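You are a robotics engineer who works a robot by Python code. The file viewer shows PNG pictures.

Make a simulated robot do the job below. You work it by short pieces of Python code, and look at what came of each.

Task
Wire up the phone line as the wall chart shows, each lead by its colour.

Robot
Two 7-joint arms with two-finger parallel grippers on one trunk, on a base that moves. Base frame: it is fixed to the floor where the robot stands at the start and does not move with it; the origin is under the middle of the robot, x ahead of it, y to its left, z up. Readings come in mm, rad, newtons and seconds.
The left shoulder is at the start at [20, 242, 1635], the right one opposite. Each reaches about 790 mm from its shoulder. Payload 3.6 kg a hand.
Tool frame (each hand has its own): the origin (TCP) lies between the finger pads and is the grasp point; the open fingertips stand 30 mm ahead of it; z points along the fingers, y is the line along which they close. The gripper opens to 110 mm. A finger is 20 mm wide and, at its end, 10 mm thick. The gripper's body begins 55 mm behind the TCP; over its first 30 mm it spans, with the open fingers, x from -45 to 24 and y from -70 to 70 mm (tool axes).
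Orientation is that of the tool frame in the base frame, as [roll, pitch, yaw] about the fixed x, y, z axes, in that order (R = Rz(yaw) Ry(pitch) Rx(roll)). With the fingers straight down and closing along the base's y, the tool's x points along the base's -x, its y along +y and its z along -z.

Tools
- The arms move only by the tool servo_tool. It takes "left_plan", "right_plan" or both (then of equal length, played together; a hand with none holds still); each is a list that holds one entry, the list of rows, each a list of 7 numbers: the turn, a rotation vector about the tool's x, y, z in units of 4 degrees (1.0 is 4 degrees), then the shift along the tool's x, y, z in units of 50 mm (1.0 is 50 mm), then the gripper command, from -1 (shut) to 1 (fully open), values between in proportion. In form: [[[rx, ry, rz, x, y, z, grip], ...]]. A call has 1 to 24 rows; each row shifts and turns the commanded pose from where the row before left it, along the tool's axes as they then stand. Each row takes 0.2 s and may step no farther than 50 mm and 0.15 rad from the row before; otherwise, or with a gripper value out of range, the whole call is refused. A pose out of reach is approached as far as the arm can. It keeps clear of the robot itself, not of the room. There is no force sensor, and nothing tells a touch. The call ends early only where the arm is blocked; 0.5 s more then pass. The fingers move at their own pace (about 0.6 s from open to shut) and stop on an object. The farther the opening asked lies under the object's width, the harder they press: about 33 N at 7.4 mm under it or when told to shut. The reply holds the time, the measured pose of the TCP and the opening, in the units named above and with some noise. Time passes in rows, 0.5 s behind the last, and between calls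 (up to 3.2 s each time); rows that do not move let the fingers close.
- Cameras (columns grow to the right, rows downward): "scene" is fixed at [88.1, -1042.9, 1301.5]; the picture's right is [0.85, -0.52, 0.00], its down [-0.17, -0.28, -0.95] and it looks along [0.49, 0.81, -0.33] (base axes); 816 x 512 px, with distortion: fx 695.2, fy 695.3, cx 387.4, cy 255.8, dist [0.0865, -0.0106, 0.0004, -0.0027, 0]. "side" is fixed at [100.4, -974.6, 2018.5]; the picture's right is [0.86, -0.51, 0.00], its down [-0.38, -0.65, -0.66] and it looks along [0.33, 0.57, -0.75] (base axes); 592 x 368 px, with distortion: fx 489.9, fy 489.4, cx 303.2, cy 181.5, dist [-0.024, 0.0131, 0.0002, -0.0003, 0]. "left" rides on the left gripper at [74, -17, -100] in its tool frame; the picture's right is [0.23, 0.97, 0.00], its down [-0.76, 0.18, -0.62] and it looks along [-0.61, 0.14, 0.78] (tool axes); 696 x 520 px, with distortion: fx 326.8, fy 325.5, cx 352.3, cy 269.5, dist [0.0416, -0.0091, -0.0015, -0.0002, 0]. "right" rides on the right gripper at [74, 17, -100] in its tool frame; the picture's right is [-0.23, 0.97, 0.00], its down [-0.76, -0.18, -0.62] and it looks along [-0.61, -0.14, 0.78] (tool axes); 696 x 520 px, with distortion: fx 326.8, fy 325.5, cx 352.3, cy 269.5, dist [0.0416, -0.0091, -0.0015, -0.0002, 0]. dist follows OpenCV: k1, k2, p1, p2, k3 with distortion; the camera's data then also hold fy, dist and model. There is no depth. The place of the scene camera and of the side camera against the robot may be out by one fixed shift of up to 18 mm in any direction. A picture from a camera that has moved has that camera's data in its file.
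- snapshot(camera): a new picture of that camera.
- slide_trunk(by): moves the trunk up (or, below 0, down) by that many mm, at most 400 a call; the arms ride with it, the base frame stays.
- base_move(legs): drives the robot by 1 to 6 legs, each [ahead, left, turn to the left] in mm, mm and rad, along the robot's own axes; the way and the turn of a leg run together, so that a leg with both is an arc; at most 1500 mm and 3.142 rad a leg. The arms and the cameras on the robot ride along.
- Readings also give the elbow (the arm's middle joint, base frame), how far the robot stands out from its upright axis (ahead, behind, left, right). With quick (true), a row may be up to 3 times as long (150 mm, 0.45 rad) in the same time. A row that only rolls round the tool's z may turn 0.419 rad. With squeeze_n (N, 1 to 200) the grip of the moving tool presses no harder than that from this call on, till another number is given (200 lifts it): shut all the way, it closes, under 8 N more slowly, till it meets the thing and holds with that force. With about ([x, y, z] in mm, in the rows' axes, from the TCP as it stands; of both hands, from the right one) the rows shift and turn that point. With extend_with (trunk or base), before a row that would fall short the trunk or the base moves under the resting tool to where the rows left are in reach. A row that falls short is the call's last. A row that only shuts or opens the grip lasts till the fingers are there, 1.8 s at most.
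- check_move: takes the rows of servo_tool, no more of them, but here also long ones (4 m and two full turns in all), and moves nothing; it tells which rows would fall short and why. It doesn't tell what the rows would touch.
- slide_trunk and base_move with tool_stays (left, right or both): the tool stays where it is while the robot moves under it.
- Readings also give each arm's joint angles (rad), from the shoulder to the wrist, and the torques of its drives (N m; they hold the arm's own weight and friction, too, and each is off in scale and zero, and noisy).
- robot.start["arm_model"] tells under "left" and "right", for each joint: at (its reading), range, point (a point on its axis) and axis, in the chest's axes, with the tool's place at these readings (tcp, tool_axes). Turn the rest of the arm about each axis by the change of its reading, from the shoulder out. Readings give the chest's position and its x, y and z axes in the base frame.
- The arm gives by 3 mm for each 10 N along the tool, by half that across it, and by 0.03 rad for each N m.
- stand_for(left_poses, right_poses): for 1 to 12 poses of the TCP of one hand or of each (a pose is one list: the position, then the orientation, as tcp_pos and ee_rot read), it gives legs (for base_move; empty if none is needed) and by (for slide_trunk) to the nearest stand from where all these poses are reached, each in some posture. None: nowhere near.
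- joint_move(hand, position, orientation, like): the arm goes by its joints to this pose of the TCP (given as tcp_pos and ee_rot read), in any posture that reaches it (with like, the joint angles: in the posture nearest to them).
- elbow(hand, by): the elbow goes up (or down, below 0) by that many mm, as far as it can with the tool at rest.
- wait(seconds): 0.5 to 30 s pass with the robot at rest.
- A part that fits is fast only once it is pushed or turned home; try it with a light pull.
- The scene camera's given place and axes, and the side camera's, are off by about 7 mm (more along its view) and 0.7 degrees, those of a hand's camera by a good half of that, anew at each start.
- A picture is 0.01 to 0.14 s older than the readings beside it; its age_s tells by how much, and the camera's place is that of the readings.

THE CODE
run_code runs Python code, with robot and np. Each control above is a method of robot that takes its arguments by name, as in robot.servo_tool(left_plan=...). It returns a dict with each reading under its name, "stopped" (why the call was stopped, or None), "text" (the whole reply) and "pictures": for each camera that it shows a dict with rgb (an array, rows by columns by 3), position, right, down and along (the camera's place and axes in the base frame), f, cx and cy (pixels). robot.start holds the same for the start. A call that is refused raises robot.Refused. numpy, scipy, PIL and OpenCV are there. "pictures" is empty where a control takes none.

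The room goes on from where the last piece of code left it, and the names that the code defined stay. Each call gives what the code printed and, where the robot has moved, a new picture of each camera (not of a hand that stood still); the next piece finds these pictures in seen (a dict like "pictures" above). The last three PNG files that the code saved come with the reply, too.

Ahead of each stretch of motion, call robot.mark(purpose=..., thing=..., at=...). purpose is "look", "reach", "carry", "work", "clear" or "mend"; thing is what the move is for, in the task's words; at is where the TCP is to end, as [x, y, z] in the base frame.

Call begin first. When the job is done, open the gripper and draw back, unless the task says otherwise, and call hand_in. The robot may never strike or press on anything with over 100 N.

Request:
begin()

```text
The code runs in /workdir/runs/start0.
clock: 0.0
left_tcp_pos: [285.8, 10.8, 1119.0]
left_ee_rot: [3.141, 0.0, -3.141]
left_opening: 109.9
left_joint angles: [0.103, -0.044, -0.752, 1.503, 0.681, -1.963, 1.396]
left_joint torques: [6.54, -5.27, 0.53, 5.82, 0.08, 0.09, 0.16]
left_elbow: [73.1, 207.9, 1331.0]
right_tcp_pos: [256.0, -634.1, 1255.8]
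right_ee_rot: [3.141, -0.001, 3.141]
right_opening: 109.9
right_joint angles: [-0.267, 0.944, 0.447, 1.405, 1.58, -1.92, 0.227]
right_joint torques: [4.35, 13.35, 5.4, 3.45, -0.11, -0.03, -0.11]
right_elbow: [-1.3, -503.9, 1462.3]
trunk travel left (down, up): [-748.0, 15.0]
robot x, y, heading: [0.8, 0.4, -0.002]
stands out: [336.0, 270.0, 304.0, 705.0]
chest position: [-1.0, -0.7, 1635.4]
chest axes: [[1.0, 0.0, 0.0002], [0.0, 1.0, 0.0003], [-0.0002, -0.0003, 1.0]]
at 0 s; pictures: scene, right, left, side
```

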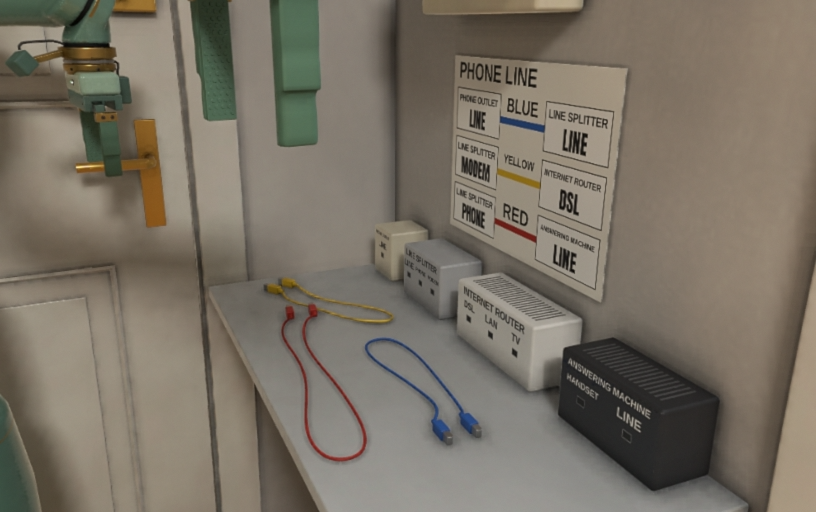

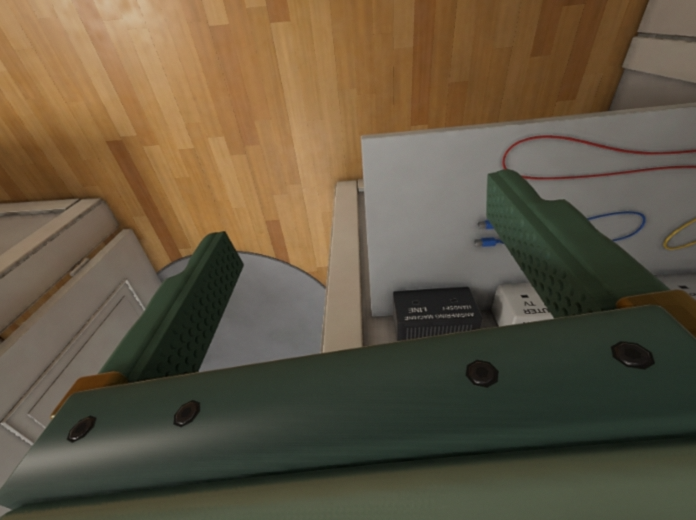

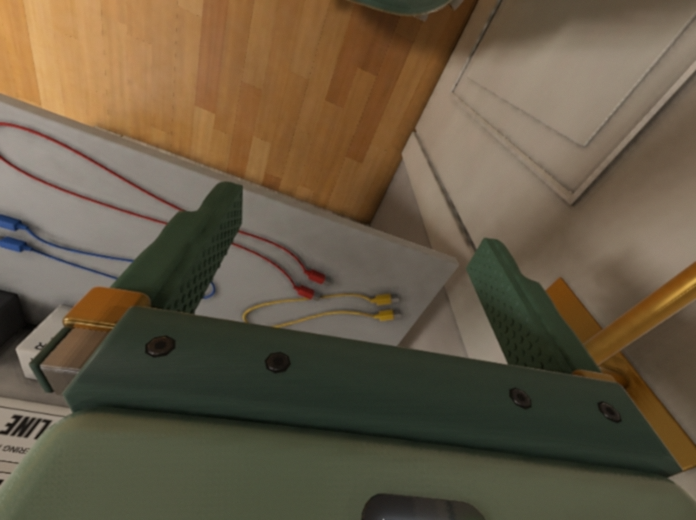

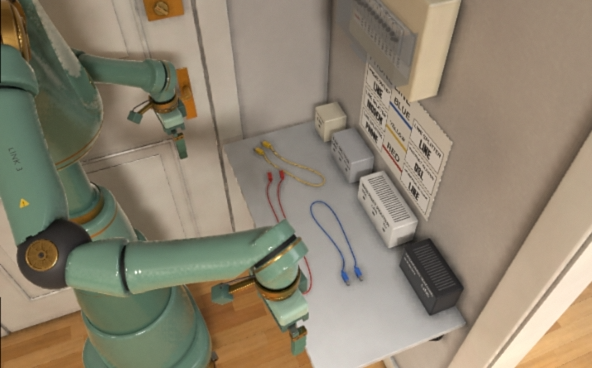

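```python
import numpy as np, cv2, pickle
from PIL import Image
S=robot.start
print({k:v for k,v in S.items() if k not in('pictures','arm_model','text')})
for k,p in S['pictures'].items():
    print(k,{a:b for a,b in p.items() if a!='rgb'})
print(S['arm_model'])
def crop(p,x0,y0,x1,y1,s,name):
    im=p['rgb'][y0:y1,x0:x1]
    im=cv2.resize(im,None,fx=s,fy=s,interpolation=cv2.INTER_CUBIC)
    Image.fromarray(im).save(name)
sc=S['pictures']['scene']
crop(sc,440,40,640,310,4,'a.png')
crop(sc,360,210,600,400,5,'b.png')
crop(sc,240,260,520,480,4,'c.png')
```

```text
{'stopped': None, 'clock': 0.0, 'left_tcp_pos': [285.8, 10.8, 1119.0], 'left_ee_rot': [3.141, 0.0, -3.141], 'left_opening': 109.9, 'left_joint angles': [0.103, -0.044, -0.752, 1.503, 0.681, -1.963, 1.396], 'left_joint torques': [6.54, -5.27, 0.53, 5.82, 0.08, 0.09, 0.16], 'left_elbow': [73.1, 207.9, 1331.0], 'right_tcp_pos': [256.0, -634.1, 1255.8], 'right_ee_rot': [3.141, -0.001, 3.141], 'right_opening': 109.9, 'right_joint angles': [-0.267, 0.944, 0.447, 1.405, 1.58, -1.92, 0.227], 'right_joint torques': [4.35, 13.35, 5.4, 3.45, -0.11, -0.03, -0.11], 'right_elbow': [-1.3, -503.9, 1462.3], 'trunk travel left (down, up)': [-748.0, 15.0], 'robot x, y, heading': [0.8, 0.4, -0.002], 'stands out': [336.0, 270.0, 304.0, 705.0], 'chest position': [-1.0, -0.7, 1635.4], 'chest axes': [[1.0, 0.0, 0.0002], [0.0, 1.0, 0.0003], [-0.0002, -0.0003, 1.0]]}
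scene {'position': array([   88.1, -1042.9,  1301.5]), 'right': array([ 0.8542, -0.52  ,  0.    ]), 'down': array([-0.1697, -0.2787, -0.9453]), 'along': array([ 0.4915,  0.8074, -0.3263]), 'f': 695.2, 'cx': 387.4, 'cy': 255.8, 'fy': 695.3, 'dist': array([ 0.0865, -0.0106,  0.0004, -0.0027,  0.    ]), 'model': 'radial', 'age_s': 0.037}
right {'position': array([ 183.3, -617.8, 1357.4]), 'right': array([0.2288, 0.9735, 0.0011]), 'down': array([ 0.7619, -0.1798,  0.6222]), 'along': array([ 0.6059, -0.1414, -0.7828]), 'f': 326.8, 'cx': 352.3, 'cy': 269.5, 'fy': 325.5, 'dist': array([ 0.0416, -0.0091, -0.0015, -0.0002,  0.    ]), 'model': 'radial', 'age_s': 0.036}
left {'position': array([ 211.4,   -6.9, 1218.6]), 'right': array([-2.270e-01,  9.739e-01,  6.000e-04]), 'down': array([0.7614, 0.177 , 0.6235]), 'along': array([ 0.6072,  0.142 , -0.7818]), 'f': 326.8, 'cx': 352.3, 'cy': 269.5, 'fy': 325.5, 'dist': array([ 0.0416, -0.0091, -0.0015, -0.0002,  0.    ]), 'model': 'radial', 'age_s': 0.036}
side {'position': array([ 100.4, -974.6, 2018.5]), 'right': array([ 0.862 , -0.5068,  0.    ]), 'down': array([-0.382 , -0.6498, -0.6572]), 'along': array([ 0.3331,  0.5665, -0.7538]), 'f': 489.9, 'cx': 303.2, 'cy': 181.5, 'fy': 489.4, 'dist': array([-0.024 ,  0.0131,  0.0002, -0.0003,  0.    ]), 'model': 'radial', 'age_s': 0.045}
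{'left': {'at': [0.1028, -0.04381, -0.75171, 1.5022, 0.6812, -1.96332, 1.39609], 'range': [[-1.15192, 2.96706], [-0.40143, 2.56563], [-2.56563, 2.56563], [0.03491, 2.51327], [-2.86234, 2.86234], [-2.86234, 2.86234], [-3.00197, 3.00197]], 'point': [[19.7, 174.1, 0.2], [19.7, 242.1, 0.2], [29.3, 238.0, -92.8], [72.9, 208.5, -306.8], [141.6, 145.6, -332.5], [284.3, 11.7, -325.3], [284.3, 11.6, -380.3]], 'axis': [[0.0, -1.0, 0.0003], [0.9947, 0.0, 0.1029], [-0.1028, 0.0441, 0.9937], [-0.6826, -0.7298, -0.0382], [-0.7288, 0.6837, -0.0367], [-0.8526, -0.1505, 0.5004], [0.0002, 0.0004, 1.0]], 'slides': [False, False, False, False, False, False, False], 'tcp': [284.3, 11.6, -515.3], 'tool_axes': [[-1.0, -0.0001, 0.0002], [-0.0001, 1.0, -0.0004], [-0.0002, -0.0004, -1.0]]}, 'right': {'at': [-0.26651, 0.94475, 0.44663, 1.40429, 1.57952, -1.91986, 0.22672], 'range': [[-1.15192, 2.96706], [-0.40143, 2.56563], [-2.56563, 2.56563], [0.03491, 2.51327], [-2.86234, 2.86234], [-2.86234, 2.86234], [-3.00197, 3.00197]], 'point': [[19.7, -173.2, 0.3], [19.7, -241.3, 0.3], [5.3, -317.1, -52.6], [-0.4, -501.5, -173.1], [75.6, -559.0, -189.3], [256.5, -634.1, -188.3], [256.4, -634.1, -243.3]], 'axis': [[0.0, -1.0, 0.0003], [-0.9647, 0.0001, 0.2633], [-0.1543, -0.8105, -0.5651], [-0.2242, -0.5283, 0.8189], [0.9234, -0.3838, 0.0052], [0.1938, -0.8437, -0.5006], [-0.0011, 0.0002, -1.0]], 'slides': [False, False, False, False, False, False, False], 'tcp': [256.3, -634.1, -378.3], 'tool_axes': [[-1.0, 0.0004, 0.0011], [0.0004, 1.0, 0.0002], [-0.0011, 0.0002, -1.0]]}}
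at 0 s; pictures: a.png, b.png, c.png
```

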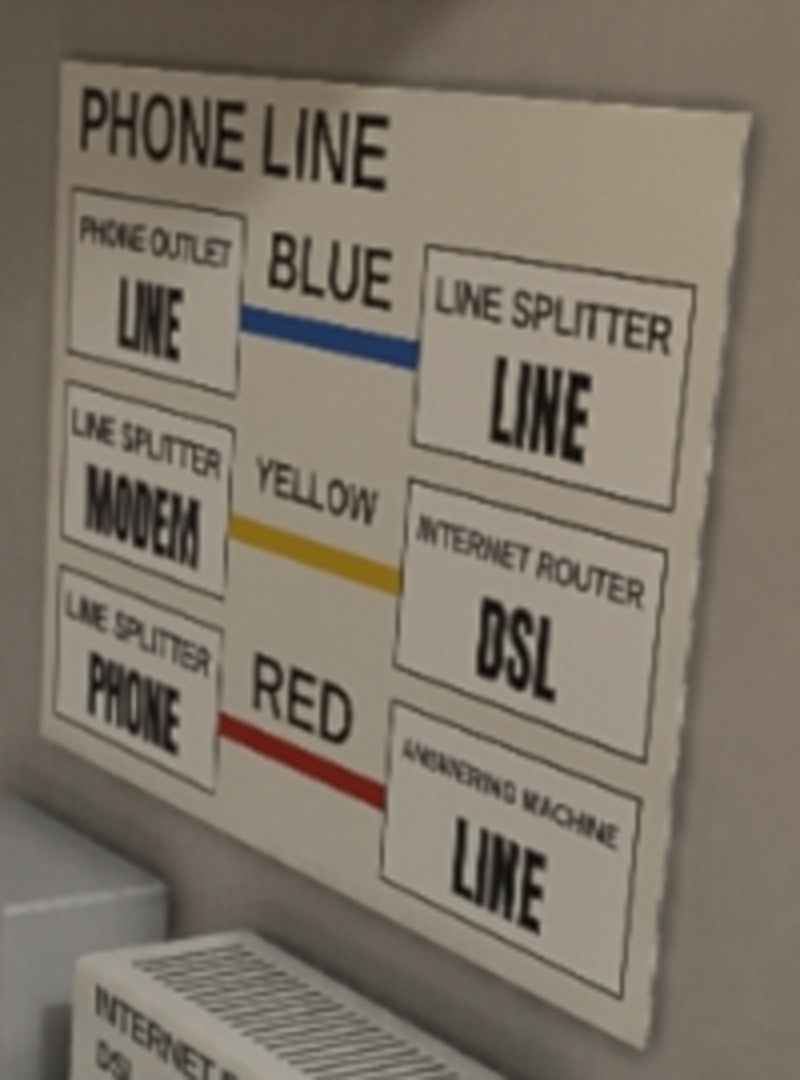

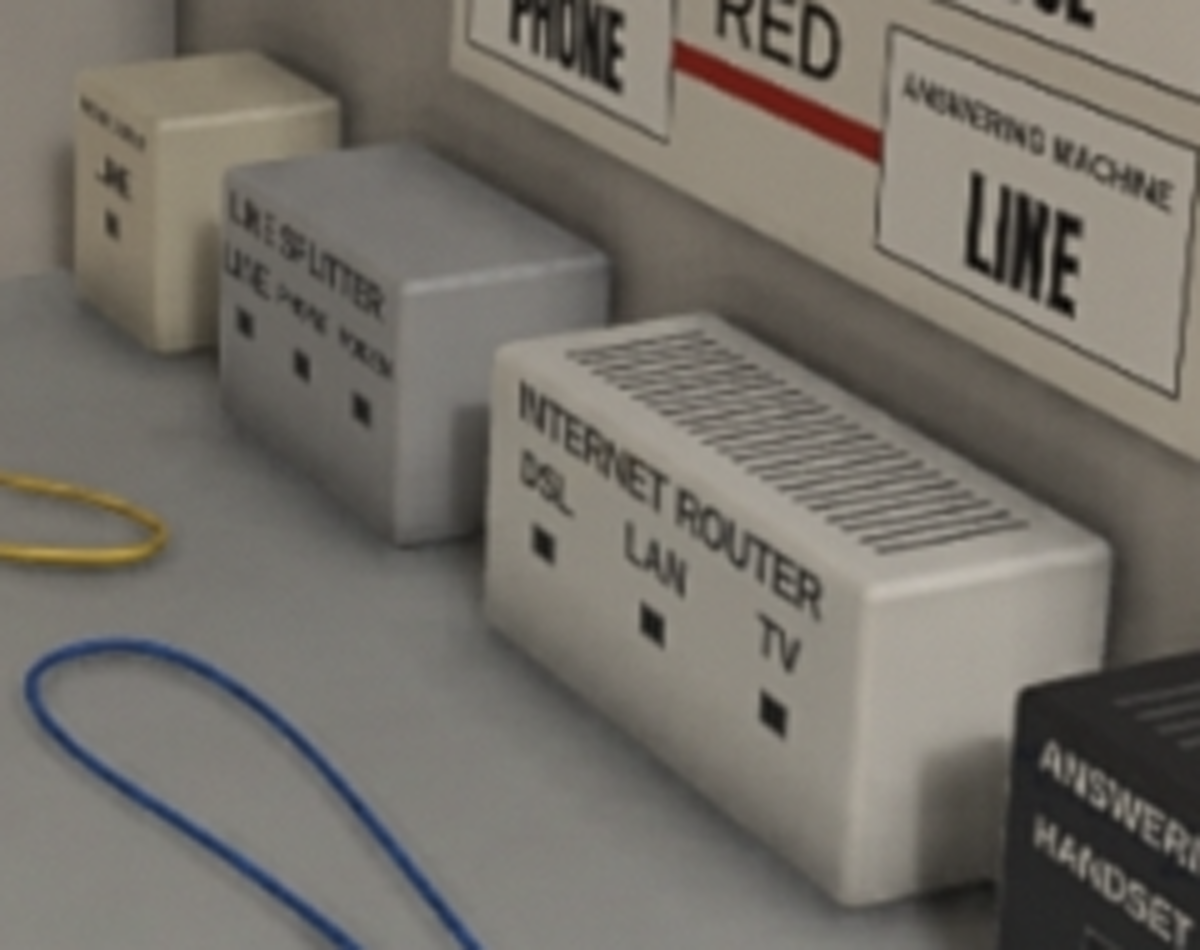

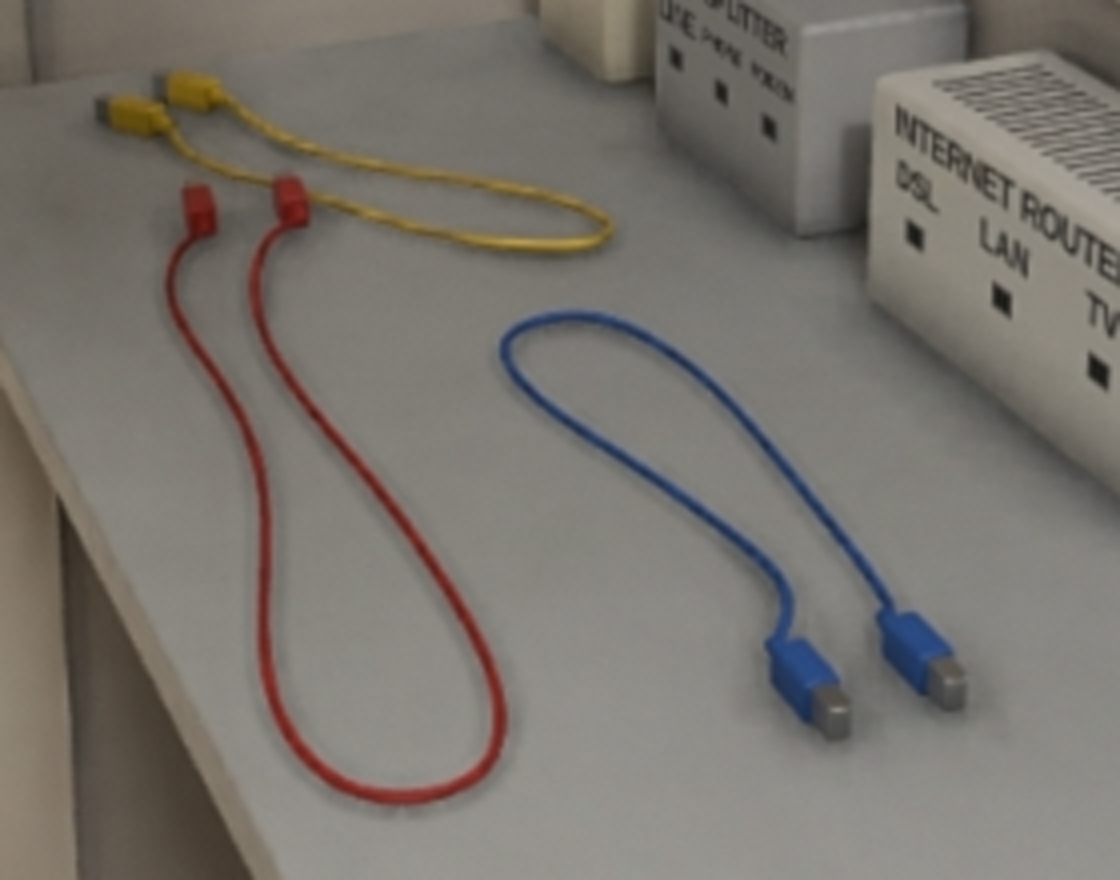

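```python
P0=S['pictures']
pickle.dump(P0,open('P0.pkl','wb'))
crop(P0['side'],220,90,480,350,4,'a.png')
crop(P0['left'],180,200,480,360,4,'b.png')
crop(P0['right'],350,110,696,350,3,'c.png')
```

```text
at 0 s; pictures: a.png, b.png, c.png
```

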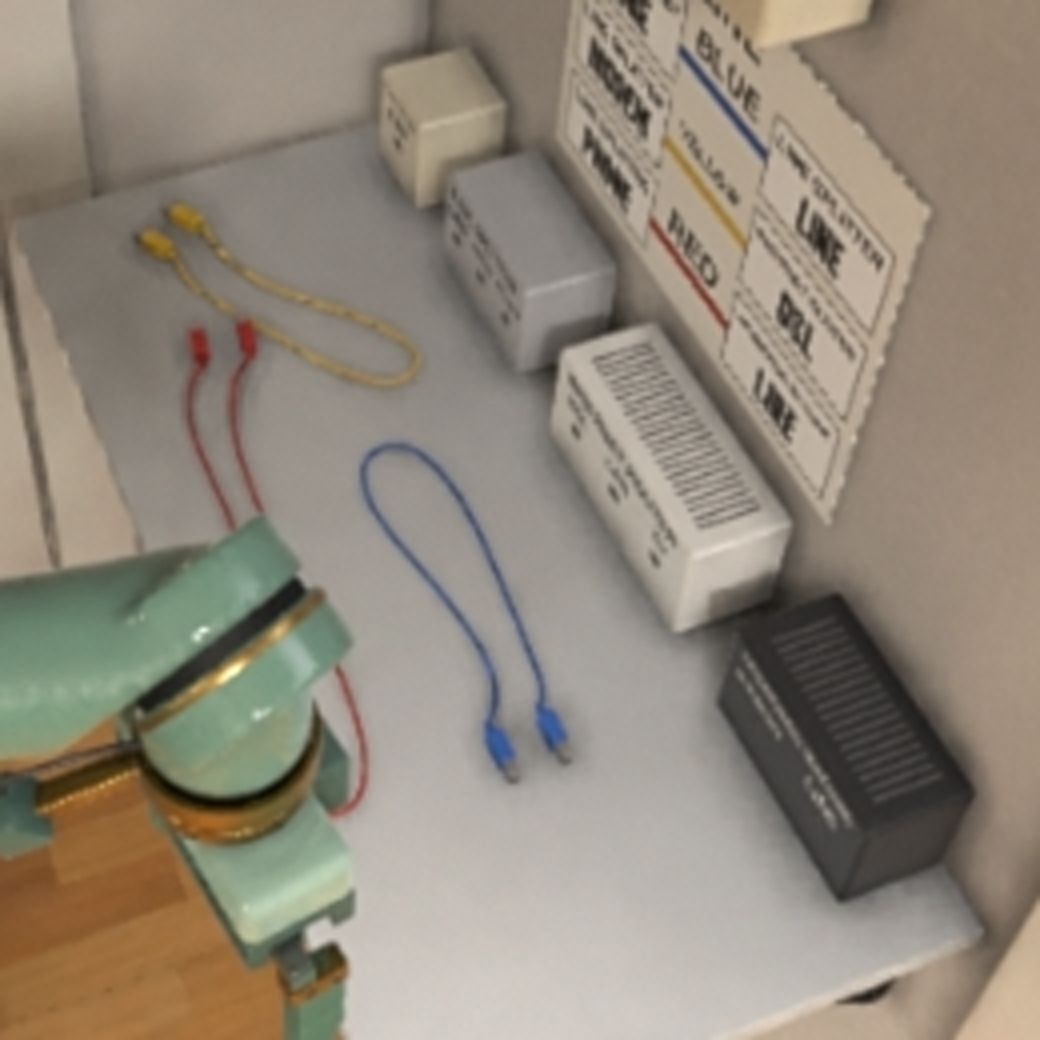

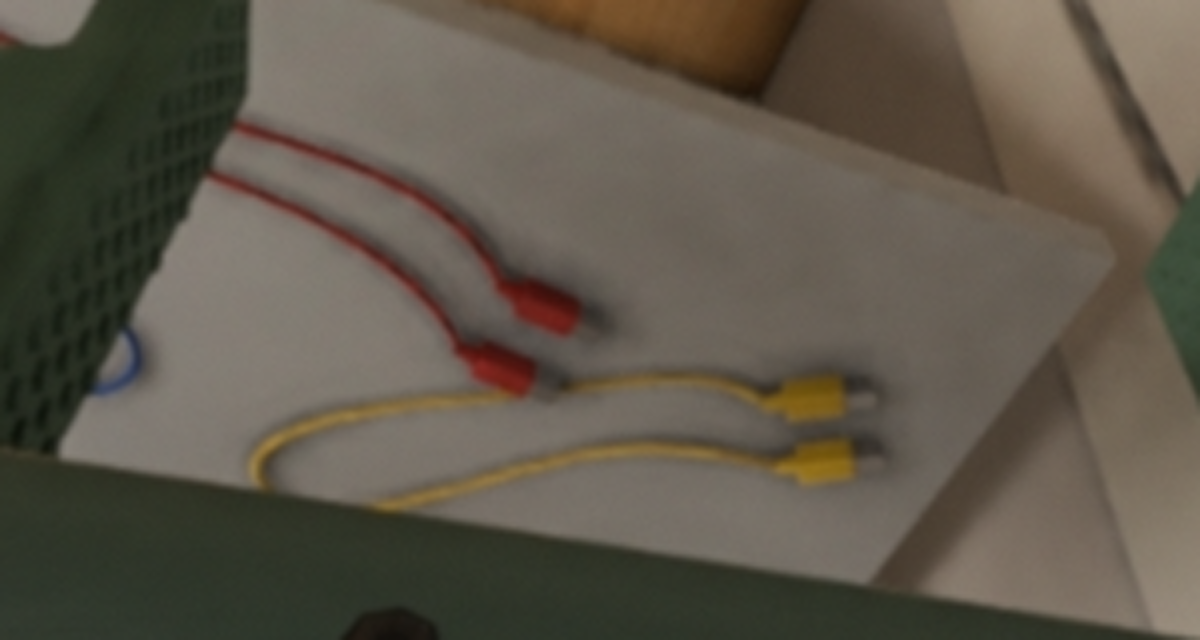

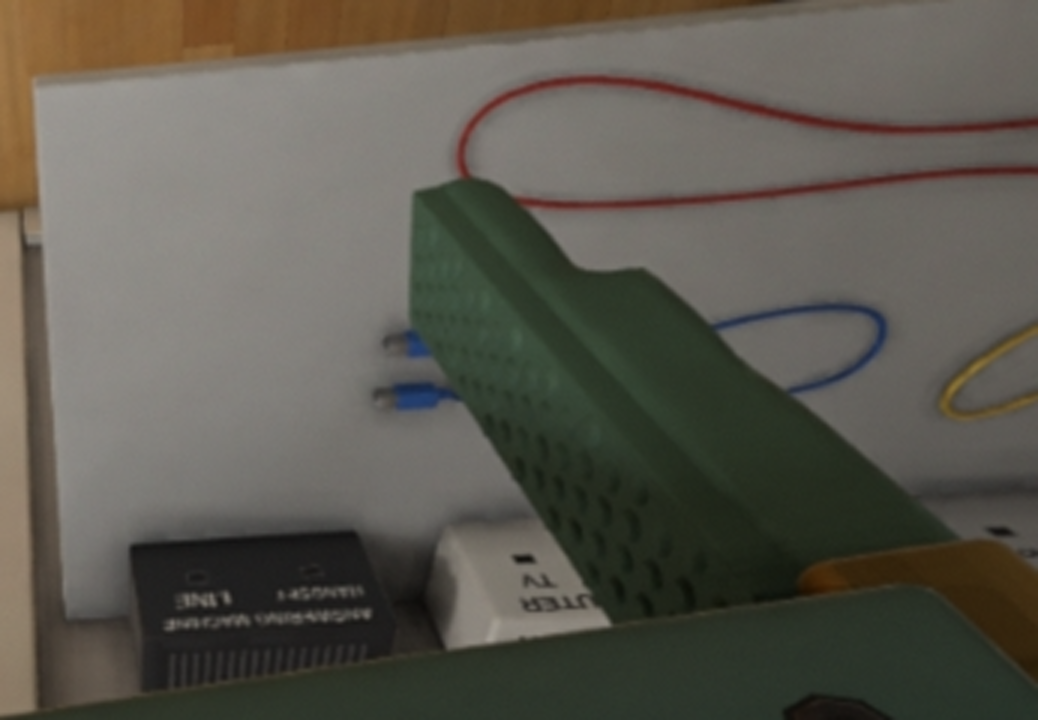

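```python
from scipy.spatial.transform import Rotation as Rot
from scipy.optimize import least_squares
np.set_printoptions(precision=2,suppress=True,linewidth=150)
def Kmat(p): return np.array([[p['f'],0,p['cx']],[0,p['fy'],p['cy']],[0,0,1.]])
def Rc(p):
    M=np.array([p['right'],p['down'],p['along']],float).T
    U,_,V=np.linalg.svd(M); return U@V
def ray(p,u,v):
    xy=cv2.undistortPointsIter(np.array([[[u,v]]],float),Kmat(p),np.array(p['dist'],float),None,None,(3,50,1e-10))[0,0]
    d=Rc(p)@np.array([xy[0],xy[1],1.]); return np.array(p['position'],float),d/np.linalg.norm(d)
def proj(p,X):
    X=np.atleast_2d(np.array(X,float)); c=(X-p['position'])@Rc(p)
    uv,_=cv2.projectPoints(c,np.zeros(3),np.zeros(3),Kmat(p),np.array(p['dist'],float)); return uv[:,0].squeeze()
def tri(obs):
    A=np.zeros((3,3));b=np.zeros(3)
    for p,uv in obs:
        o,d=ray(p,*uv);M=np.eye(3)-np.outer(d,d);A+=M;b+=M@o
    X=np.linalg.solve(A,b)
    return X,[np.round(proj(p,X)-uv,1) for p,uv in obs]
def onplane(p,uv,ax,val):
    o,d=ray(p,*uv);t=(val-o[ax])/d[ax];return o+t*d
def uc(x0,y0,s): return lambda X,Y:np.array([x0+(X+.5)/s-.5,y0+(Y+.5)/s-.5])
sb=uc(360,210,5); scc=uc(240,260,4); sd=uc(220,90,4); lf=uc(180,200,4); rt=uc(350,110,3)
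sc,si,L,R=P0['scene'],P0['side'],P0['left'],P0['right']
pts={
'y1':[(sc,scc(135,115)),(si,sd(157,244)),(L,lf(812,399))],
'y2':[(sc,scc(194,90)),(si,sd(186,216)),(L,lf(823,461))],
'r1':[(sc,scc(200,209)),(si,sd(199,345)),(L,lf(547,306))],
'r2':[(sc,scc(291,200)),(si,sd(247,338)),(L,lf(503,368))],
'b1':[(sc,scc(805,678)),(si,sd(500,746)),(L,(6,223))],
'b2':[(sc,scc(917,650)),(si,sd(552,727)),(R,rt(415,395)),(L,(10,244))],
'b1tip':[(sc,scc(833,718)),(si,sd(513,773)),(R,rt(388,343))],
'b2tip':[(sc,scc(950,690)),(si,sd(565,755)),(R,rt(378,397))],
'out':[(sc,sb(113,226)),(si,sd(399,143))],
'spL':[(sc,sb(245,324)),(si,sd(457,240))],
'spP':[(sc,sb(302,365)),(si,sd(481,279))],
'spM':[(sc,sb(362,409)),(si,sd(506,319)),(R,rt(999,531))],
'DSL':[(sc,sb(543,545)),(si,sd(577,432))],
'LAN':[(sc,sb(652,626)),(si,sd(614,493))],
'TV':[(sc,sb(773,714)),(si,sd(655,560)),(R,rt(524,558))],
'HS':[(sc,(580.5,401.5)),(R,rt(312,570))],
'AL':[(sc,(626.5,436)),(R,rt(197,577))],
'cornerFL':[(sc,(208,288)),(si,sd(12,218)),(L,lf(1113,260))],
'cornerBR':[(sc,(748,504)),(si,sd(980,932)),(R,rt(66,617))],
}
for k,o in pts.items():
    X,r=tri(o);print(k,X,r)
```

```text
y1 [563.87 130.49 814.22] [array([ 8. , -5.1]), array([-2.3,  0.8]), array([ 1.5, -5.9])]
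y2 [600.61 146.71 814.3 ] [array([ 7.4, -5. ]), array([-2.2,  1.1]), array([ 1.7, -4.9])]
r1 [543.52  13.42 810.74] [array([ 7.4, -4.1]), array([-2.1,  0.3]), array([ 1. , -5.3])]
r2 [581.41   0.8  810.78] [array([ 7.1, -3.9]), array([-2.2,  0.2]), array([ 0.8, -4.9])]
b1 [ 554.93 -423.05  804.76] [array([ 6.3, -2.8]), array([-1.6, -0.4]), array([ 0.5, -4. ])]
b2 [ 595.17 -432.56  807.12] [array([ 8. , -2.9]), array([-0.8,  0.1]), array([ 2.2, -2.9]), array([-0.9, -2.1])]
b1tip [ 547.06 -452.02  810.33] [array([ 8.1, -3.6]), array([-1.3,  1. ]), array([ 1.7, -3.4])]
b2tip [ 586.8  -458.67  810.89] [array([ 7.6, -3.7]), array([-1.1,  0.8]), array([ 1.4, -3.4])]
out [797.41 120.38 834.26] [array([ 5.7, -0.4]), array([-3.3,  0.2])]
spL [775.97 -10.47 836.79] [array([ 5.4, -0.3]), array([-3.1,  0.1])]
spP [768.19 -60.1  838.03] [array([ 5.4, -0.3]), array([-3.,  0.])]
spM [764.84 -95.75 842.11] [array([ 3.1, -4.7]), array([-4.1, -3.7]), array([-14.4,  -3.5])]
DSL [ 742.82 -235.98  839.  ] [array([ 5.6, -0.1]), array([-2.9, -0.1])]
LAN [ 734.51 -299.02  837.92] [array([ 5.1, -0. ]), array([-2.5, -0.2])]
TV [ 719.94 -373.41  849.18] [array([ 7. , -3.1]), array([-1.6,  0.2]), array([ 0.7, -3. ])]
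HS [ 693.93 -517.8   852.31] [array([ 4.1, -3.9]), array([ 0.1, -3.3])]
AL [ 683.3  -596.84  851.9 ] [array([ 4.3, -4.1]), array([ 0.1, -3.2])]
cornerFL [471.94 230.81 802.23] [array([ 9.7, -5.9]), array([-2. ,  1.7]), array([ 3.6, -7.3])]
cornerBR [ 752.34 -702.83  805.66] [array([ 4.8, -3.2]), array([-0.4, -0.3]), array([ 0. , -2.3])]
at 0 s; pictures: none, as the robot has not moved
```

```python
for k in P0: P0[k]['name']=k
def corr(p,c):
    q=dict(p);R0=Rc(p)
    R1=R0@Rot.from_rotvec(np.radians(c[3:6])).as_matrix()
    q['position']=np.array(p['position'])+R0@c[:3]
    q['right'],q['down'],q['along']=R1.T
    return q
names=['scene','side','left','right']
pts['spM']=pts['spM'][:2]
pts['spP']=pts['spP']+[(R,rt(999,531))] if False else pts['spP']
def ba(pts,extra=None,sig=0.6):
    keys=list(pts)
    x0=np.concatenate([np.zeros(27)]+[tri(pts[k])[0] for k in keys])
    def cam(p,x):
        i=names.index(p['name']);q=corr(p,x[6*i:6*i+6])
        if i<2:q['position']=q['position']+x[24:27]
        return q
    def f(x):
        r=[]
        for i in range(4):
            s=[4,4,7,.45,.45,.45] if i<2 else [2.5,2.5,4,.3,.3,.3]
            r+=list(x[6*i:6*i+6]/s)
        r+=list(x[24:27]/8)
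        X={k:x[27+3*j:30+3*j] for j,k in enumerate(keys)}
        for k in keys:
            for p,uv in pts[k]: r+=list((proj(cam(p,x),X[k])-uv)/sig)
        if extra:r+=list(extra(X))
        return np.array(r)
    s=least_squares(f,x0,loss='soft_l1');x=s.x
    return x,{k:x[27+3*j:30+3*j] for j,k in enumerate(keys)},cam
def ex(X):
    zs=np.array([X[k][2] for k in['y1','y2','r1','r2','b1','b2','b1tip','b2tip']]);
    return list((zs-zs.mean())/1.0)+[(X['cornerFL'][2]-X['cornerBR'][2])/1.5]
x,X,cam=ba(pts,ex)
print(x[:24].reshape(4,6),x[24:27])
for k in X:print(k,X[k],[np.round(proj(cam(p,x),X[k])-uv,1) for p,uv in pts[k]])
C0={k:cam(P0[k],x) for k in names}
```

```text
[[ 3.23  1.04  5.9   0.25  0.82  0.65]
 [-1.4  -0.35 -4.56 -0.04  0.05 -0.05]
 [-0.16 -0.52 -3.61  0.08  0.02 -0.34]
 [ 0.6   0.04  1.47  0.12 -0.05  0.25]] [ 6.67 -0.84 -1.06]
y1 [581.2  134.39 807.  ] [array([ 0.3, -0. ]), array([ 0.1, -0.1]), array([ 0.1, -0.4])]
y2 [618.74 150.77 806.73] [array([-0.1, -0. ]), array([0.2, 0.2]), array([0.1, 0. ])]
r1 [558.08  13.1  806.59] [array([-0.4,  0.3]), array([ 0. , -0.4]), array([-0.2,  0.3])]
r2 [596.52   0.43 806.53] [array([-0.3,  0.2]), array([ 0. , -0.5]), array([-0.2,  0.2])]
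b1 [ 563.49 -429.48  806.15] [array([ 0. , -0.1]), array([-0. , -0.2]), array([-0.1, -0.1])]
b2 [ 602.04 -437.14  806.95] [array([-0.1,  0. ]), array([-0.2,  0.4]), array([-0.2,  0.3]), array([0.1, 0.1])]
b1tip [ 556.78 -453.33  806.93] [array([0.2, 0.2]), array([-0.5,  0.4]), array([0.5, 0.2])]
b2tip [ 597.26 -460.1   806.69] [array([ 0.2, -0.1]), array([-0.2,  0.3]), array([ 0.2, -0.1])]
out [810.59 107.44 840.04] [array([-0.,  0.]), array([ 0.1, -0. ])]
spL [788.41 -22.21 841.89] [array([-0.1,  0. ]), array([0.1, 0. ])]
spP [780.31 -71.4  842.87] [array([-0.1,  0. ]), array([0.1, 0. ])]
spM [ 772.53 -119.65  843.46] [array([-0.,  0.]), array([0., 0.])]
DSL [ 753.32 -245.51  842.96] [array([ 0.2, -0. ]), array([-0.3, -0. ])]
LAN [ 744.77 -308.48  841.75] [array([-0.,  0.]), array([0., 0.])]
TV [ 735.46 -372.5   841.94] [array([-0., -0.]), array([-0. , -0.6]), array([-0.3, -0.2])]
HS [ 714.11 -517.04  841.31] [array([-0.,  0.]), array([-0. ,  0.1])]
AL [ 700.37 -598.17  842.17] [array([ 0., -0.]), array([ 0. , -0.1])]
cornerFL [486.67 234.33 796.98] [array([ 0.4, -0.7]), array([-0.1,  0.7]), array([ 0.1, -0.2])]
cornerBR [ 765.59 -706.12  797.31] [array([-0.2,  0.1]), array([ 0.7, -0.2]), array([-0.1, -0.2])]
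at 0 s; pictures: none, as the robot has not moved
```

```python
def ortho(p,O,ex_,ey_,W,H,res):
    uu,vv=np.meshgrid(np.arange(W),np.arange(H))
    Xs=np.array(O)+uu.reshape(-1,1)*res*np.array(ex_)+vv.reshape(-1,1)*res*np.array(ey_)
    c=(Xs-p['position'])@Rc(p)
    xn=c[:,0]/c[:,2];yn=c[:,1]/c[:,2];r2=xn**2+yn**2;k1,k2,p1,p2,k3=p['dist']
    rad=1+k1*r2+k2*r2**2
    xd=xn*rad+2*p1*xn*yn+p2*(r2+2*xn**2);yd=yn*rad+p1*(r2+2*yn**2)+2*p2*xn*yn
    u=p['f']*xd+p['cx'];v=p['fy']*yd+p['cy'];bad=(c[:,2]<=1)|(r2>3.5);u[bad]=-9;v[bad]=-9
    return cv2.remap(p['rgb'],u.reshape(H,W).astype('f4'),v.reshape(H,W).astype('f4'),cv2.INTER_CUBIC)
def topview(p,z=802,x1=900,x0=300,y1=300,y0=-750,res=1.0,grid=100):
    W=int((y1-y0)/res);H=int((x1-x0)/res)
    im=ortho(p,[x1,y1,z],[0,-1,0],[-1,0,0],W,H,res).copy()
    if grid:
        for xx in range(int(np.ceil(x0/grid)*grid),int(x1)+1,grid):
            v=int(round((x1-xx)/res));cv2.line(im,(0,v),(12,v),(0,255,0),1);cv2.putText(im,str(xx),(14,v+4),0,.4,(0,255,0))
            for yy in range(int(np.ceil(y0/grid)*grid),int(y1)+1,grid):
                u=int(round((y1-yy)/res));cv2.drawMarker(im,(u,v),(0,255,0),0,5)
        for yy in range(int(np.ceil(y0/grid)*grid),int(y1)+1,grid):
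            u=int(round((y1-yy)/res));cv2.putText(im,str(yy),(u-12,12),0,.4,(0,255,0))
    return im
Image.fromarray(np.vstack([topview(C0['scene']),topview(C0['side'])])).save('a.png')
Sc,Si,Lc,Rr=C0['scene'],C0['side'],C0['left'],C0['right']
print('handle pivot',tri([(Sc,(152,162)),(Lc,(612,372))]))
print('plate top',tri([(Sc,(154,119)),(Si,(187,68))]))
print('cab corner',tri([(Sc,(423,13)),(Si,(335,25))]))
print('cab corner near',tri([(Sc,(583,9)),(Si,(437,95))]))
print('chart TR',tri([(Sc,(627.5,68)),(Si,(453,143))]))
print('chart BR',tri([(Sc,(601,302)),(Si,(427.5,220.5))]))
print('router top front right',tri([(Sc,sb(865,592)),(Si,sd(693,555))]))
print('router top back right',tri([(Sc,sb(1112,550)),(Si,sd(792,520))]))
print('split top front right',tri([(Sc,sb(400,288)),(Si,sd(528,293))]))
print('split top back right',tri([(Sc,sb(608,258)),(Si,sd(614,262))]))
print('split bottom front right',tri([(Sc,sb(398,547)),(Si,sd(520,372))]))
def Rtool(yaw,tilt=0):
    # yaw: direction of the plug (= -tool x), tilt: fingers lean forward
    R0=np.diag([-1.,1,-1])
    return Rot.from_euler('z',yaw,degrees=True).as_matrix()@Rot.from_euler('y',-tilt,degrees=True).as_matrix()@R0
def eul(R): return list(Rot.from_matrix(R).as_euler('xyz'))
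def pose(p,R): return [float(a) for a in list(p)+eul(R)]
n=np.array([np.cos(np.radians(-8.9)),np.sin(np.radians(-8.9)),0])
G={'b1':-100,'b2':-100,'y1':115,'y2':115,'r1':70,'r2':70}
for tilt in(0,20):
  ps={k:pose(X[k]+[0,0,25],Rtool(G[k],tilt)) for k in G}
  ps.update({k:pose(X[k]-15*n+[0,0,25],Rtool(-8.9,tilt)) for k in['out','spL','spP','spM','DSL','AL']})
  for hand in('left','right'):
    for grp in(list(ps),['b1','b2','out','spL'],['y1','y2','spM','DSL'],['r1','r2','spP','AL']):
        try:
            r=robot.stand_for(**{hand+'_poses':[ps[k] for k in grp]});print(tilt,hand,grp,r['text'])
        except Exception as e:print(e)
```

```text
handle pivot (array([ 418.84,  290.31, 1039.51]), [array([-1.7,  2.1]), array([-0.3,  5.4])])
plate top (array([ 429.46,  271.18, 1123.59]), [array([-0.6,  0. ]), array([ 0.3, -0.1])])
cab corner (array([ 797.45,  -11.17, 1303.4 ]), [array([-12.7,  -0.1]), array([7.8, 0.4])])
cab corner near (array([ 821.73, -367.6 , 1303.9 ]), [array([-0.4,  0. ]), array([0.2, 0. ])])
chart TR (array([ 805.57, -461.44, 1237.01]), [array([ 0.3, -0. ]), array([-0.1, -0. ])])
chart BR (array([ 808.4 , -457.29,  933.25]), [array([0.7, 0. ]), array([-0.3, -0.1])])
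router top front right (array([ 730.09, -412.06,  896.84]), [array([0.5, 0. ]), array([-0.2, -0. ])])
router top back right (array([ 812.74, -422.36,  893.32]), [array([-0.3, -0. ]), array([0.1, 0. ])])
split top front right (array([ 772.39, -142.64,  895.64]), [array([ 0.6, -0. ]), array([-0.4, -0. ])])
split top back right (array([ 855.59, -148.28,  892.15]), [array([-1.,  0.]), array([0.5, 0. ])])
split bottom front right (array([ 774.18, -141.64,  798.43]), [array([ 0.5, -0. ]), array([-0.3, -0. ])])
0 left ['b1', 'b2', 'y1', 'y2', 'r1', 'r2', 'out', 'spL', 'spP', 'spM', 'DSL', 'AL'] legs: [[300.0, -375.0, 0.0], [0.0, 0.0, -0.524]]
by: -400.0
0 left ['b1', 'b2', 'out', 'spL'] legs: [[300.0, -300.0, 0.0]]
by: -500.0
0 left ['y1', 'y2', 'spM', 'DSL'] legs: [[300.0, -300.0, 0.0]]
by: -400.0
0 left ['r1', 'r2', 'spP', 'AL'] legs: [[300.0, -450.0, 0.0]]
by: -500.0
0 right ['b1', 'b2', 'y1', 'y2', 'r1', 'r2', 'out', 'spL', 'spP', 'spM', 'DSL', 'AL'] legs: [[225.0, 0.0, 0.0], [0.0, 0.0, 0.262]]
by: -600.0
0 right ['b1', 'b2', 'out', 'spL'] legs: [[300.0, 0.0, 0.0], [0.0, 0.0, 0.262]]
by: -500.0
0 right ['y1', 'y2', 'spM', 'DSL'] legs: [[75.0, 0.0, 0.0], [0.0, 0.0, 0.262]]
by: -700.0
0 right ['r1', 'r2', 'spP', 'AL'] legs: [[150.0, -75.0, 0.0], [0.0, 0.0, 0.262]]
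by: -600.0
20 left ['b1', 'b2', 'y1', 'y2', 'r1', 'r2', 'out', 'spL', 'spP', 'spM', 'DSL', 'AL'] legs: [[300.0, -450.0, 0.0]]
by: -500.0
20 left ['b1', 'b2', 'out', 'spL'] legs: [[300.0, -300.0, 0.0]]
by: -400.0
20 left ['y1', 'y2', 'spM', 'DSL'] legs: [[225.0, -150.0, 0.0]]
by: -500.0
20 left ['r1', 'r2', 'spP', 'AL'] legs: [[300.0, -450.0, 0.0]]
by: -500.0
20 right ['b1', 'b2', 'y1', 'y2', 'r1', 'r2', 'out', 'spL', 'spP', 'spM', 'DSL', 'AL'] legs: [[225.0, 0.0, 0.0], [0.0, 0.0, 0.262]]
by: -500.0
20 right ['b1', 'b2', 'out', 'spL'] legs: [[150.0, 0.0, 0.0], [0.0, 0.0, 0.262]]
by: -700.0
20 right ['y1', 'y2', 'spM', 'DSL'] legs: [[75.0, 0.0, 0.0], [0.0, 0.0, 0.262]]
by: -600.0
20 right ['r1', 'r2', 'spP', 'AL'] legs: [[150.0, 0.0, 0.0]]
by: -600.0
at 0 s; pictures: scene, side, a.png
```

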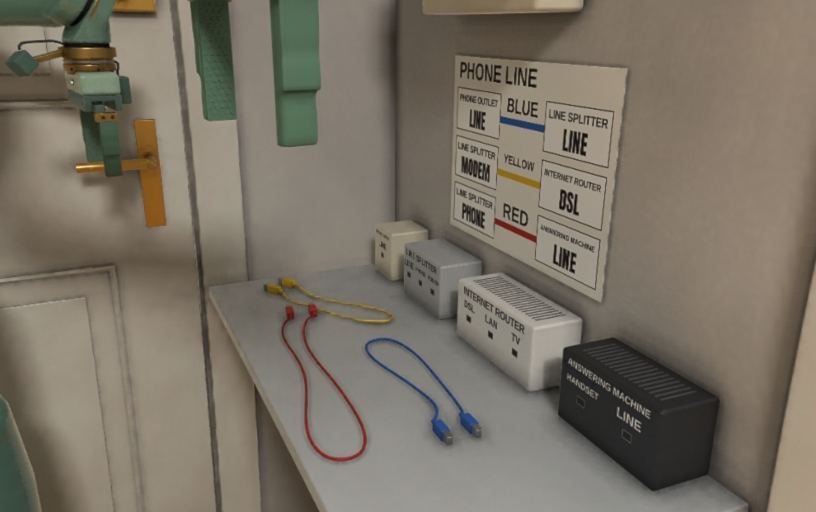

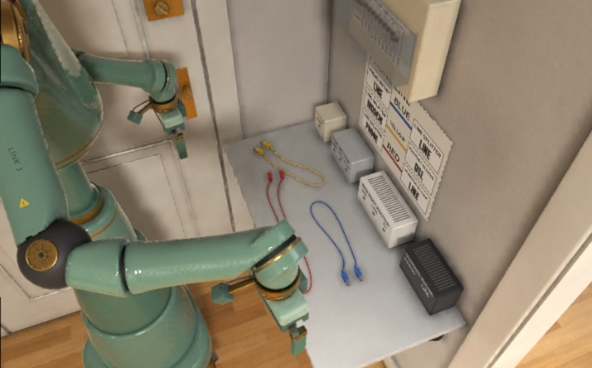

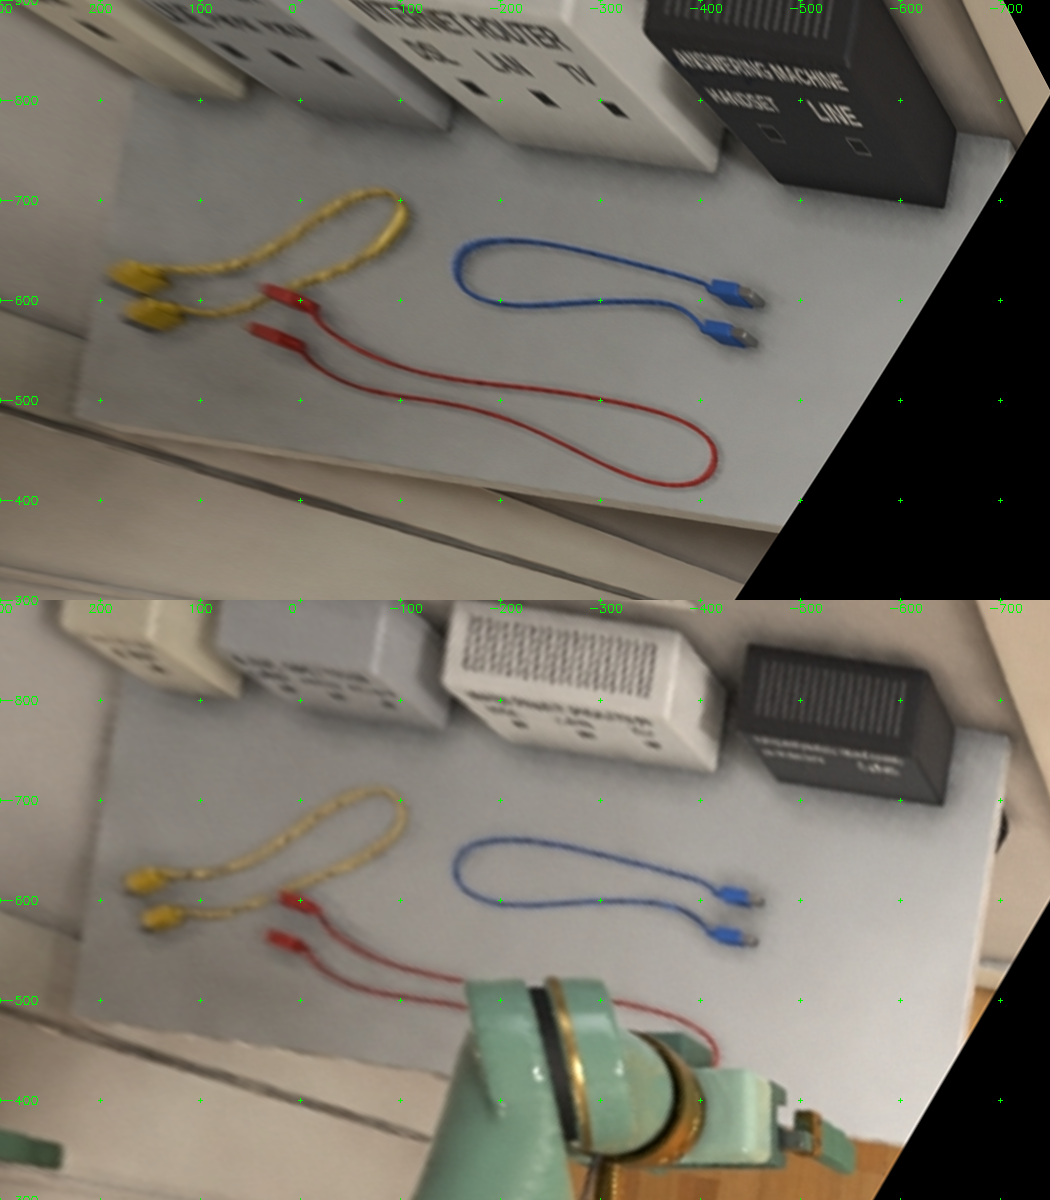

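```python
def Rof(e): return Rot.from_euler('xyz',e).as_matrix()
def row(p0,R0,p1,R1,g):
    return [float(a) for a in list(Rot.from_matrix(R0.T@R1).as_rotvec()/np.radians(4))+list(R0.T@(np.array(p1)-p0)/50)+[g]]
pL=np.array(S['left_tcp_pos']);RL=Rof(S['left_ee_rot'])
for z in(830,):
  for xx in(450,550,600,650,700,750,800,850,900):
    r=robot.check_move(left_plan=[[row(pL,RL,[xx,242,z],RL,1)]])
    print(xx,z,r['text'])
```

```text
450 830 left hand would fall short: row 1 (row 1: the arm is stretched; short by 192.0 mm and 0.0 rad; the last pose is in reach with the trunk moved by -250.0 mm; with extend_with the robot looks for a place from which the rows are in reach)
550 830 left hand would fall short: row 1 (row 1: the arm is stretched; short by 258.0 mm and 0.0 rad; the last pose is in reach with the trunk moved by -400.0 mm; with extend_with the robot looks for a place from which the rows are in reach)
600 830 left hand would fall short: row 1 (row 1: the arm is stretched; short by 293.0 mm and 0.0 rad; the last pose is in reach with the trunk moved by -450.0 mm; with extend_with the robot looks for a place from which the rows are in reach)
650 830 left hand would fall short: row 1 (row 1: the arm is stretched; short by 332.0 mm and 0.0 rad; the last pose is in reach with the trunk moved by -550.0 mm; with extend_with the robot looks for a place from which the rows are in reach)
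700 830 left hand would fall short: row 1 (row 1: the arm is stretched; short by 370.0 mm and 0.0 rad; the last pose is in reach with the trunk moved by -650.0 mm; with extend_with the robot looks for a place from which the rows are in reach)
750 830 left hand would fall short: row 1 (row 1: the arm is stretched; short by 409.0 mm and 0.0 rad; the last pose is in reach with the trunk moved by -650.0 mm; with extend_with the robot looks for a place from which the rows are in reach)
800 830 left hand would fall short: row 1 (row 1: the arm is stretched; short by 451.0 mm and 0.0 rad; no clear posture reaches the last pose from here; it does with the base 300.0 mm ahead and 0.0 to the left and the trunk moved by -300.0; with extend_with the robot looks for a place from which the rows are in reach)
850 830 left hand would fall short: row 1 (row 1: the arm is stretched; short by 494.0 mm and 0.0 rad; no clear posture reaches the last pose from here; it does with the base 450.0 mm ahead and 0.0 to the left and the trunk moved by -300.0; with extend_with the robot looks for a place from which the rows are in reach)
900 830 left hand would fall short: row 1 (row 1: the arm is stretched; short by 537.0 mm and 0.0 rad; no clear posture reaches the last pose from here; it does with the base 450.0 mm ahead and 0.0 to the left and the trunk moved by -300.0; with extend_with the robot looks for a place from which the rows are in reach)
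at 0 s; pictures: scene, side
```

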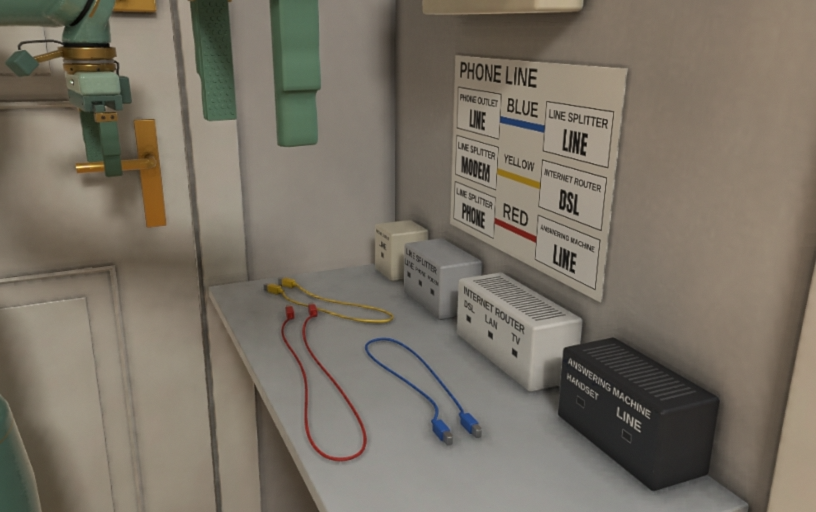

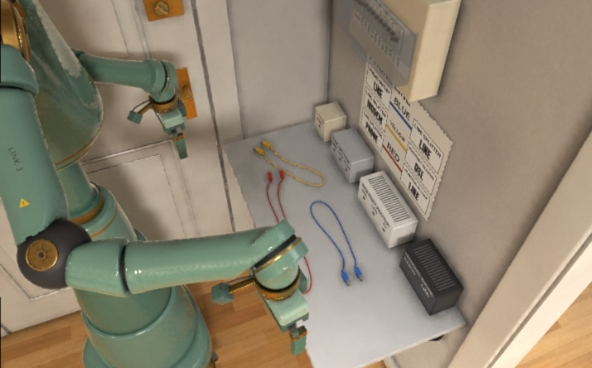

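```python
TH=np.radians(-8.9)
Rw=Rot.from_euler('z',TH).as_matrix()
def W(p): return Rw.T@np.array(p,float)
def B(p): return Rw@np.array(p,float)
for uv in[(103,110),(104,135),(130,235),(160,265),(205,345)]:print('robot front',uv,onplane(Si,uv,1,40))
print('scene robot',onplane(Sc,(40,500),1,-40))
for uv in[(130,230),(105,200),(0,205),(0,355),(337,182),(160,268),(325,287)]:print('floor',uv,W(onplane(Rr,uv,2,0)))
for uv in[(372,222),(415,130),(470,20)]:print('floor L',uv,W(onplane(Lc,uv,2,0)))
AM=S['arm_model']
def fk(q,hand='left',full=False):
    m=AM[hand];T=np.eye(4);ptsj=[]
    for i in range(7):
        a=np.array(m['axis'][i]);a=a/np.linalg.norm(a);p=np.array(m['point'][i])
        ptsj.append(T[:3,:3]@p+T[:3,3])
        Ri=Rot.from_rotvec(a*(q[i]-m['at'][i])).as_matrix();Ti=np.eye(4);Ti[:3,:3]=Ri;Ti[:3,3]=p-Ri@p;T=T@Ti
    pos=T[:3,:3]@np.array(m['tcp'])+T[:3,3];Rr_=T[:3,:3]@np.array(m['tool_axes']).T
    return (pos,Rr_,np.array(ptsj)) if full else (pos,Rr_)
def ik(p,Rt,q0,hand='left',w=0.02):
    rg=np.array(AM[hand]['range']);lo=rg[:,0]+.05;hi=rg[:,1]-.05
    def f(q):
        a,b=fk(q,hand);return np.r_[(a-p)/100,Rot.from_matrix(b.T@Rt).as_rotvec()*2,w*(q-q0)]
    s=least_squares(f,np.clip(q0,lo+1e-3,hi-1e-3),bounds=(lo,hi));return s.x,np.linalg.norm(s.fun[:3])*100
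TILT=20
def tcp_for(tip,Rt): return np.array(tip)-30*Rt[:,2]
a0,b0,zc=265,-360,1185
q=np.array(S['left_joint angles'])
seq=[('b2',-100),('out',-8.9),('b1',-100),('spL',-8.9),('y2',100),('spM',-8.9),('y1',100),('DSL',-8.9),('r2',70),('spP',-8.9),('r1',70),('AL',-8.9)]
prev=fk(q)
for k,yaw in seq:
    Rt=Rtool(yaw,TILT);tip=X[k]-(18*n if yaw==-8.9 else 0)
    pc=W(tcp_for(tip,Rt))-[a0,b0,zc];Rch=Rw.T@Rt
    rv=Rot.from_matrix(prev[1].T@Rch).as_rotvec()
    for s_ in np.linspace(.2,1,5):
        q,e=ik(prev[0]+(pc-prev[0])*s_,prev[1]@Rot.from_rotvec(rv*s_).as_matrix(),q)
    prev=(pc,Rch);J=fk(q,full=True)[2]
    print(k,q,round(e,1),'elbow',J[3]+[a0,b0,zc],'reach',round(np.linalg.norm(J[5]-J[1])))
```

```text
robot front (103, 110) [ 146.48   40.   1250.3 ]
robot front (104, 135) [ 126.62   40.   1177.38]
robot front (130, 235) [ 83.54  40.   773.36]
robot front (160, 265) [131.06  40.   558.21]
robot front (205, 345) [ 177.82   40.   -184.63]
scene robot [137.01 -40.   634.17]
floor (130, 230) [ 1023.77 -1693.9      0.  ]
floor (105, 200) [  866.35 -1723.81     0.  ]
floor (0, 205) [  858.93 -2187.05    -0.  ]
floor (0, 355) [ 1863.77 -2954.89     0.  ]
floor (337, 182) [ 856.79 -690.03    0.  ]
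floor (160, 268) [ 1257.12 -1657.09     0.  ]
floor (325, 287) [1458.85 -822.53    0.  ]
floor L (372, 222) [834.51 369.06   0.  ]
floor L (415, 130) [438.19 355.14   0.  ]
floor L (470, 20) [113.44 353.78   0.  ]
b2 [ 0.53  0.2  -0.71  1.7   1.48 -2.1  -0.01] 0.0 elbow [460.07 -76.15 928.86] reach 441
out [ 0.6   0.81 -0.03  1.01  1.31 -1.69  0.13] 0.0 elbow [ 430.49  107.28 1023.2 ] reach 553
b1 [ 0.47  0.26 -0.77  1.85  1.49 -2.11  0.09] 0.0 elbow [441.38 -57.59 920.59] reach 407
spL [ 0.42  0.74 -0.11  1.5   1.32 -1.84  0.61] 0.0 elbow [407.03  89.22 984.34] reach 479
y2 [ 0.18  0.57  0.4   1.54  1.02 -2.42  2.33] 0.0 elbow [357.39  59.6  937.37] reach 471
spM [ 0.42  0.56 -0.16  1.69  1.24 -2.03  0.88] 0.0 elbow [419.22  43.29 952.54] reach 442
y1 [ 0.14  0.38  0.58  1.73  0.92 -2.55  2.25] 0.0 elbow [347.87  11.8  907.  ] reach 433
DSL [ 0.46  0.3  -0.3   1.77  1.11 -2.22  1.14] 0.0 elbow [442.73 -35.32 927.49] reach 426
r2 [ 0.06  0.16  0.36  2.04  0.85 -2.56  1.97] 0.0 elbow [329.49 -58.78 880.72] reach 364
spP [ 0.4   0.5   0.04  1.61  1.2  -2.07  0.68] 0.0 elbow [419.47  31.4  944.88] reach 458
r1 [-0.01  0.05  0.49  2.16  0.77 -2.53  1.78] 0.0 elbow [307.89 -88.06 874.1 ] reach 336
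AL [ 0.93 -0.35 -0.99  0.93  0.9  -1.86  1.58] 0.1 elbow [ 522.51 -248.16 1028.09] reach 563
at 0 s; pictures: none, as the robot has not moved
```

```python
tgt=B([250,-360,0])[:2];th=-0.417
V=np.array([[np.sin(th)/th,-(1-np.cos(th))/th],[(1-np.cos(th))/th,np.sin(th)/th]])
d=np.linalg.solve(V,tgt);print(tgt,d)
robot.mark(purpose="reach",thing="blue lead's first plug",at=[602,-430,830])
r=robot.base_move(legs=[[float(d[0]),float(d[1]),th]]);print(r['text'])
```

```text
[ 191.29 -394.34] [ 270.73 -348.73]
clock: 4.3
left_tcp_pos: [457.6, -496.4, 1119.0]
left_ee_rot: [3.141, 0.0, 2.724]
left_opening: 109.9
left_joint angles: [0.161, 0.01, -0.841, 1.499, 0.761, -1.951, 1.473]
left_joint torques: [6.68, -4.84, 1.07, 6.11, 0.08, 0.21, 0.12]
left_elbow: [365.1, -226.0, 1328.0]
right_tcp_pos: [170.7, -1074.6, 1256.9]
right_ee_rot: [-3.141, -0.001, 2.726]
right_opening: 109.9
right_joint angles: [-0.267, 0.946, 0.447, 1.405, 1.581, -1.92, 0.227]
right_joint torques: [3.89, 13.92, 5.45, 3.78, -0.12, 0.0, -0.02]
right_elbow: [-11.5, -850.3, 1462.3]
trunk travel left (down, up): [-748.0, 15.0]
robot x, y, heading: [195.3, -392.8, -0.416]
stands out: [338.0, 328.0, 309.0, 704.0]
chest position: [193.4, -391.1, 1635.0]
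chest axes: [[0.914, -0.4056, 0.0005], [0.4056, 0.914, -0.0007], [-0.0002, 0.0008, 1.0]]
at 4 s; pictures: scene, right, left, side
```

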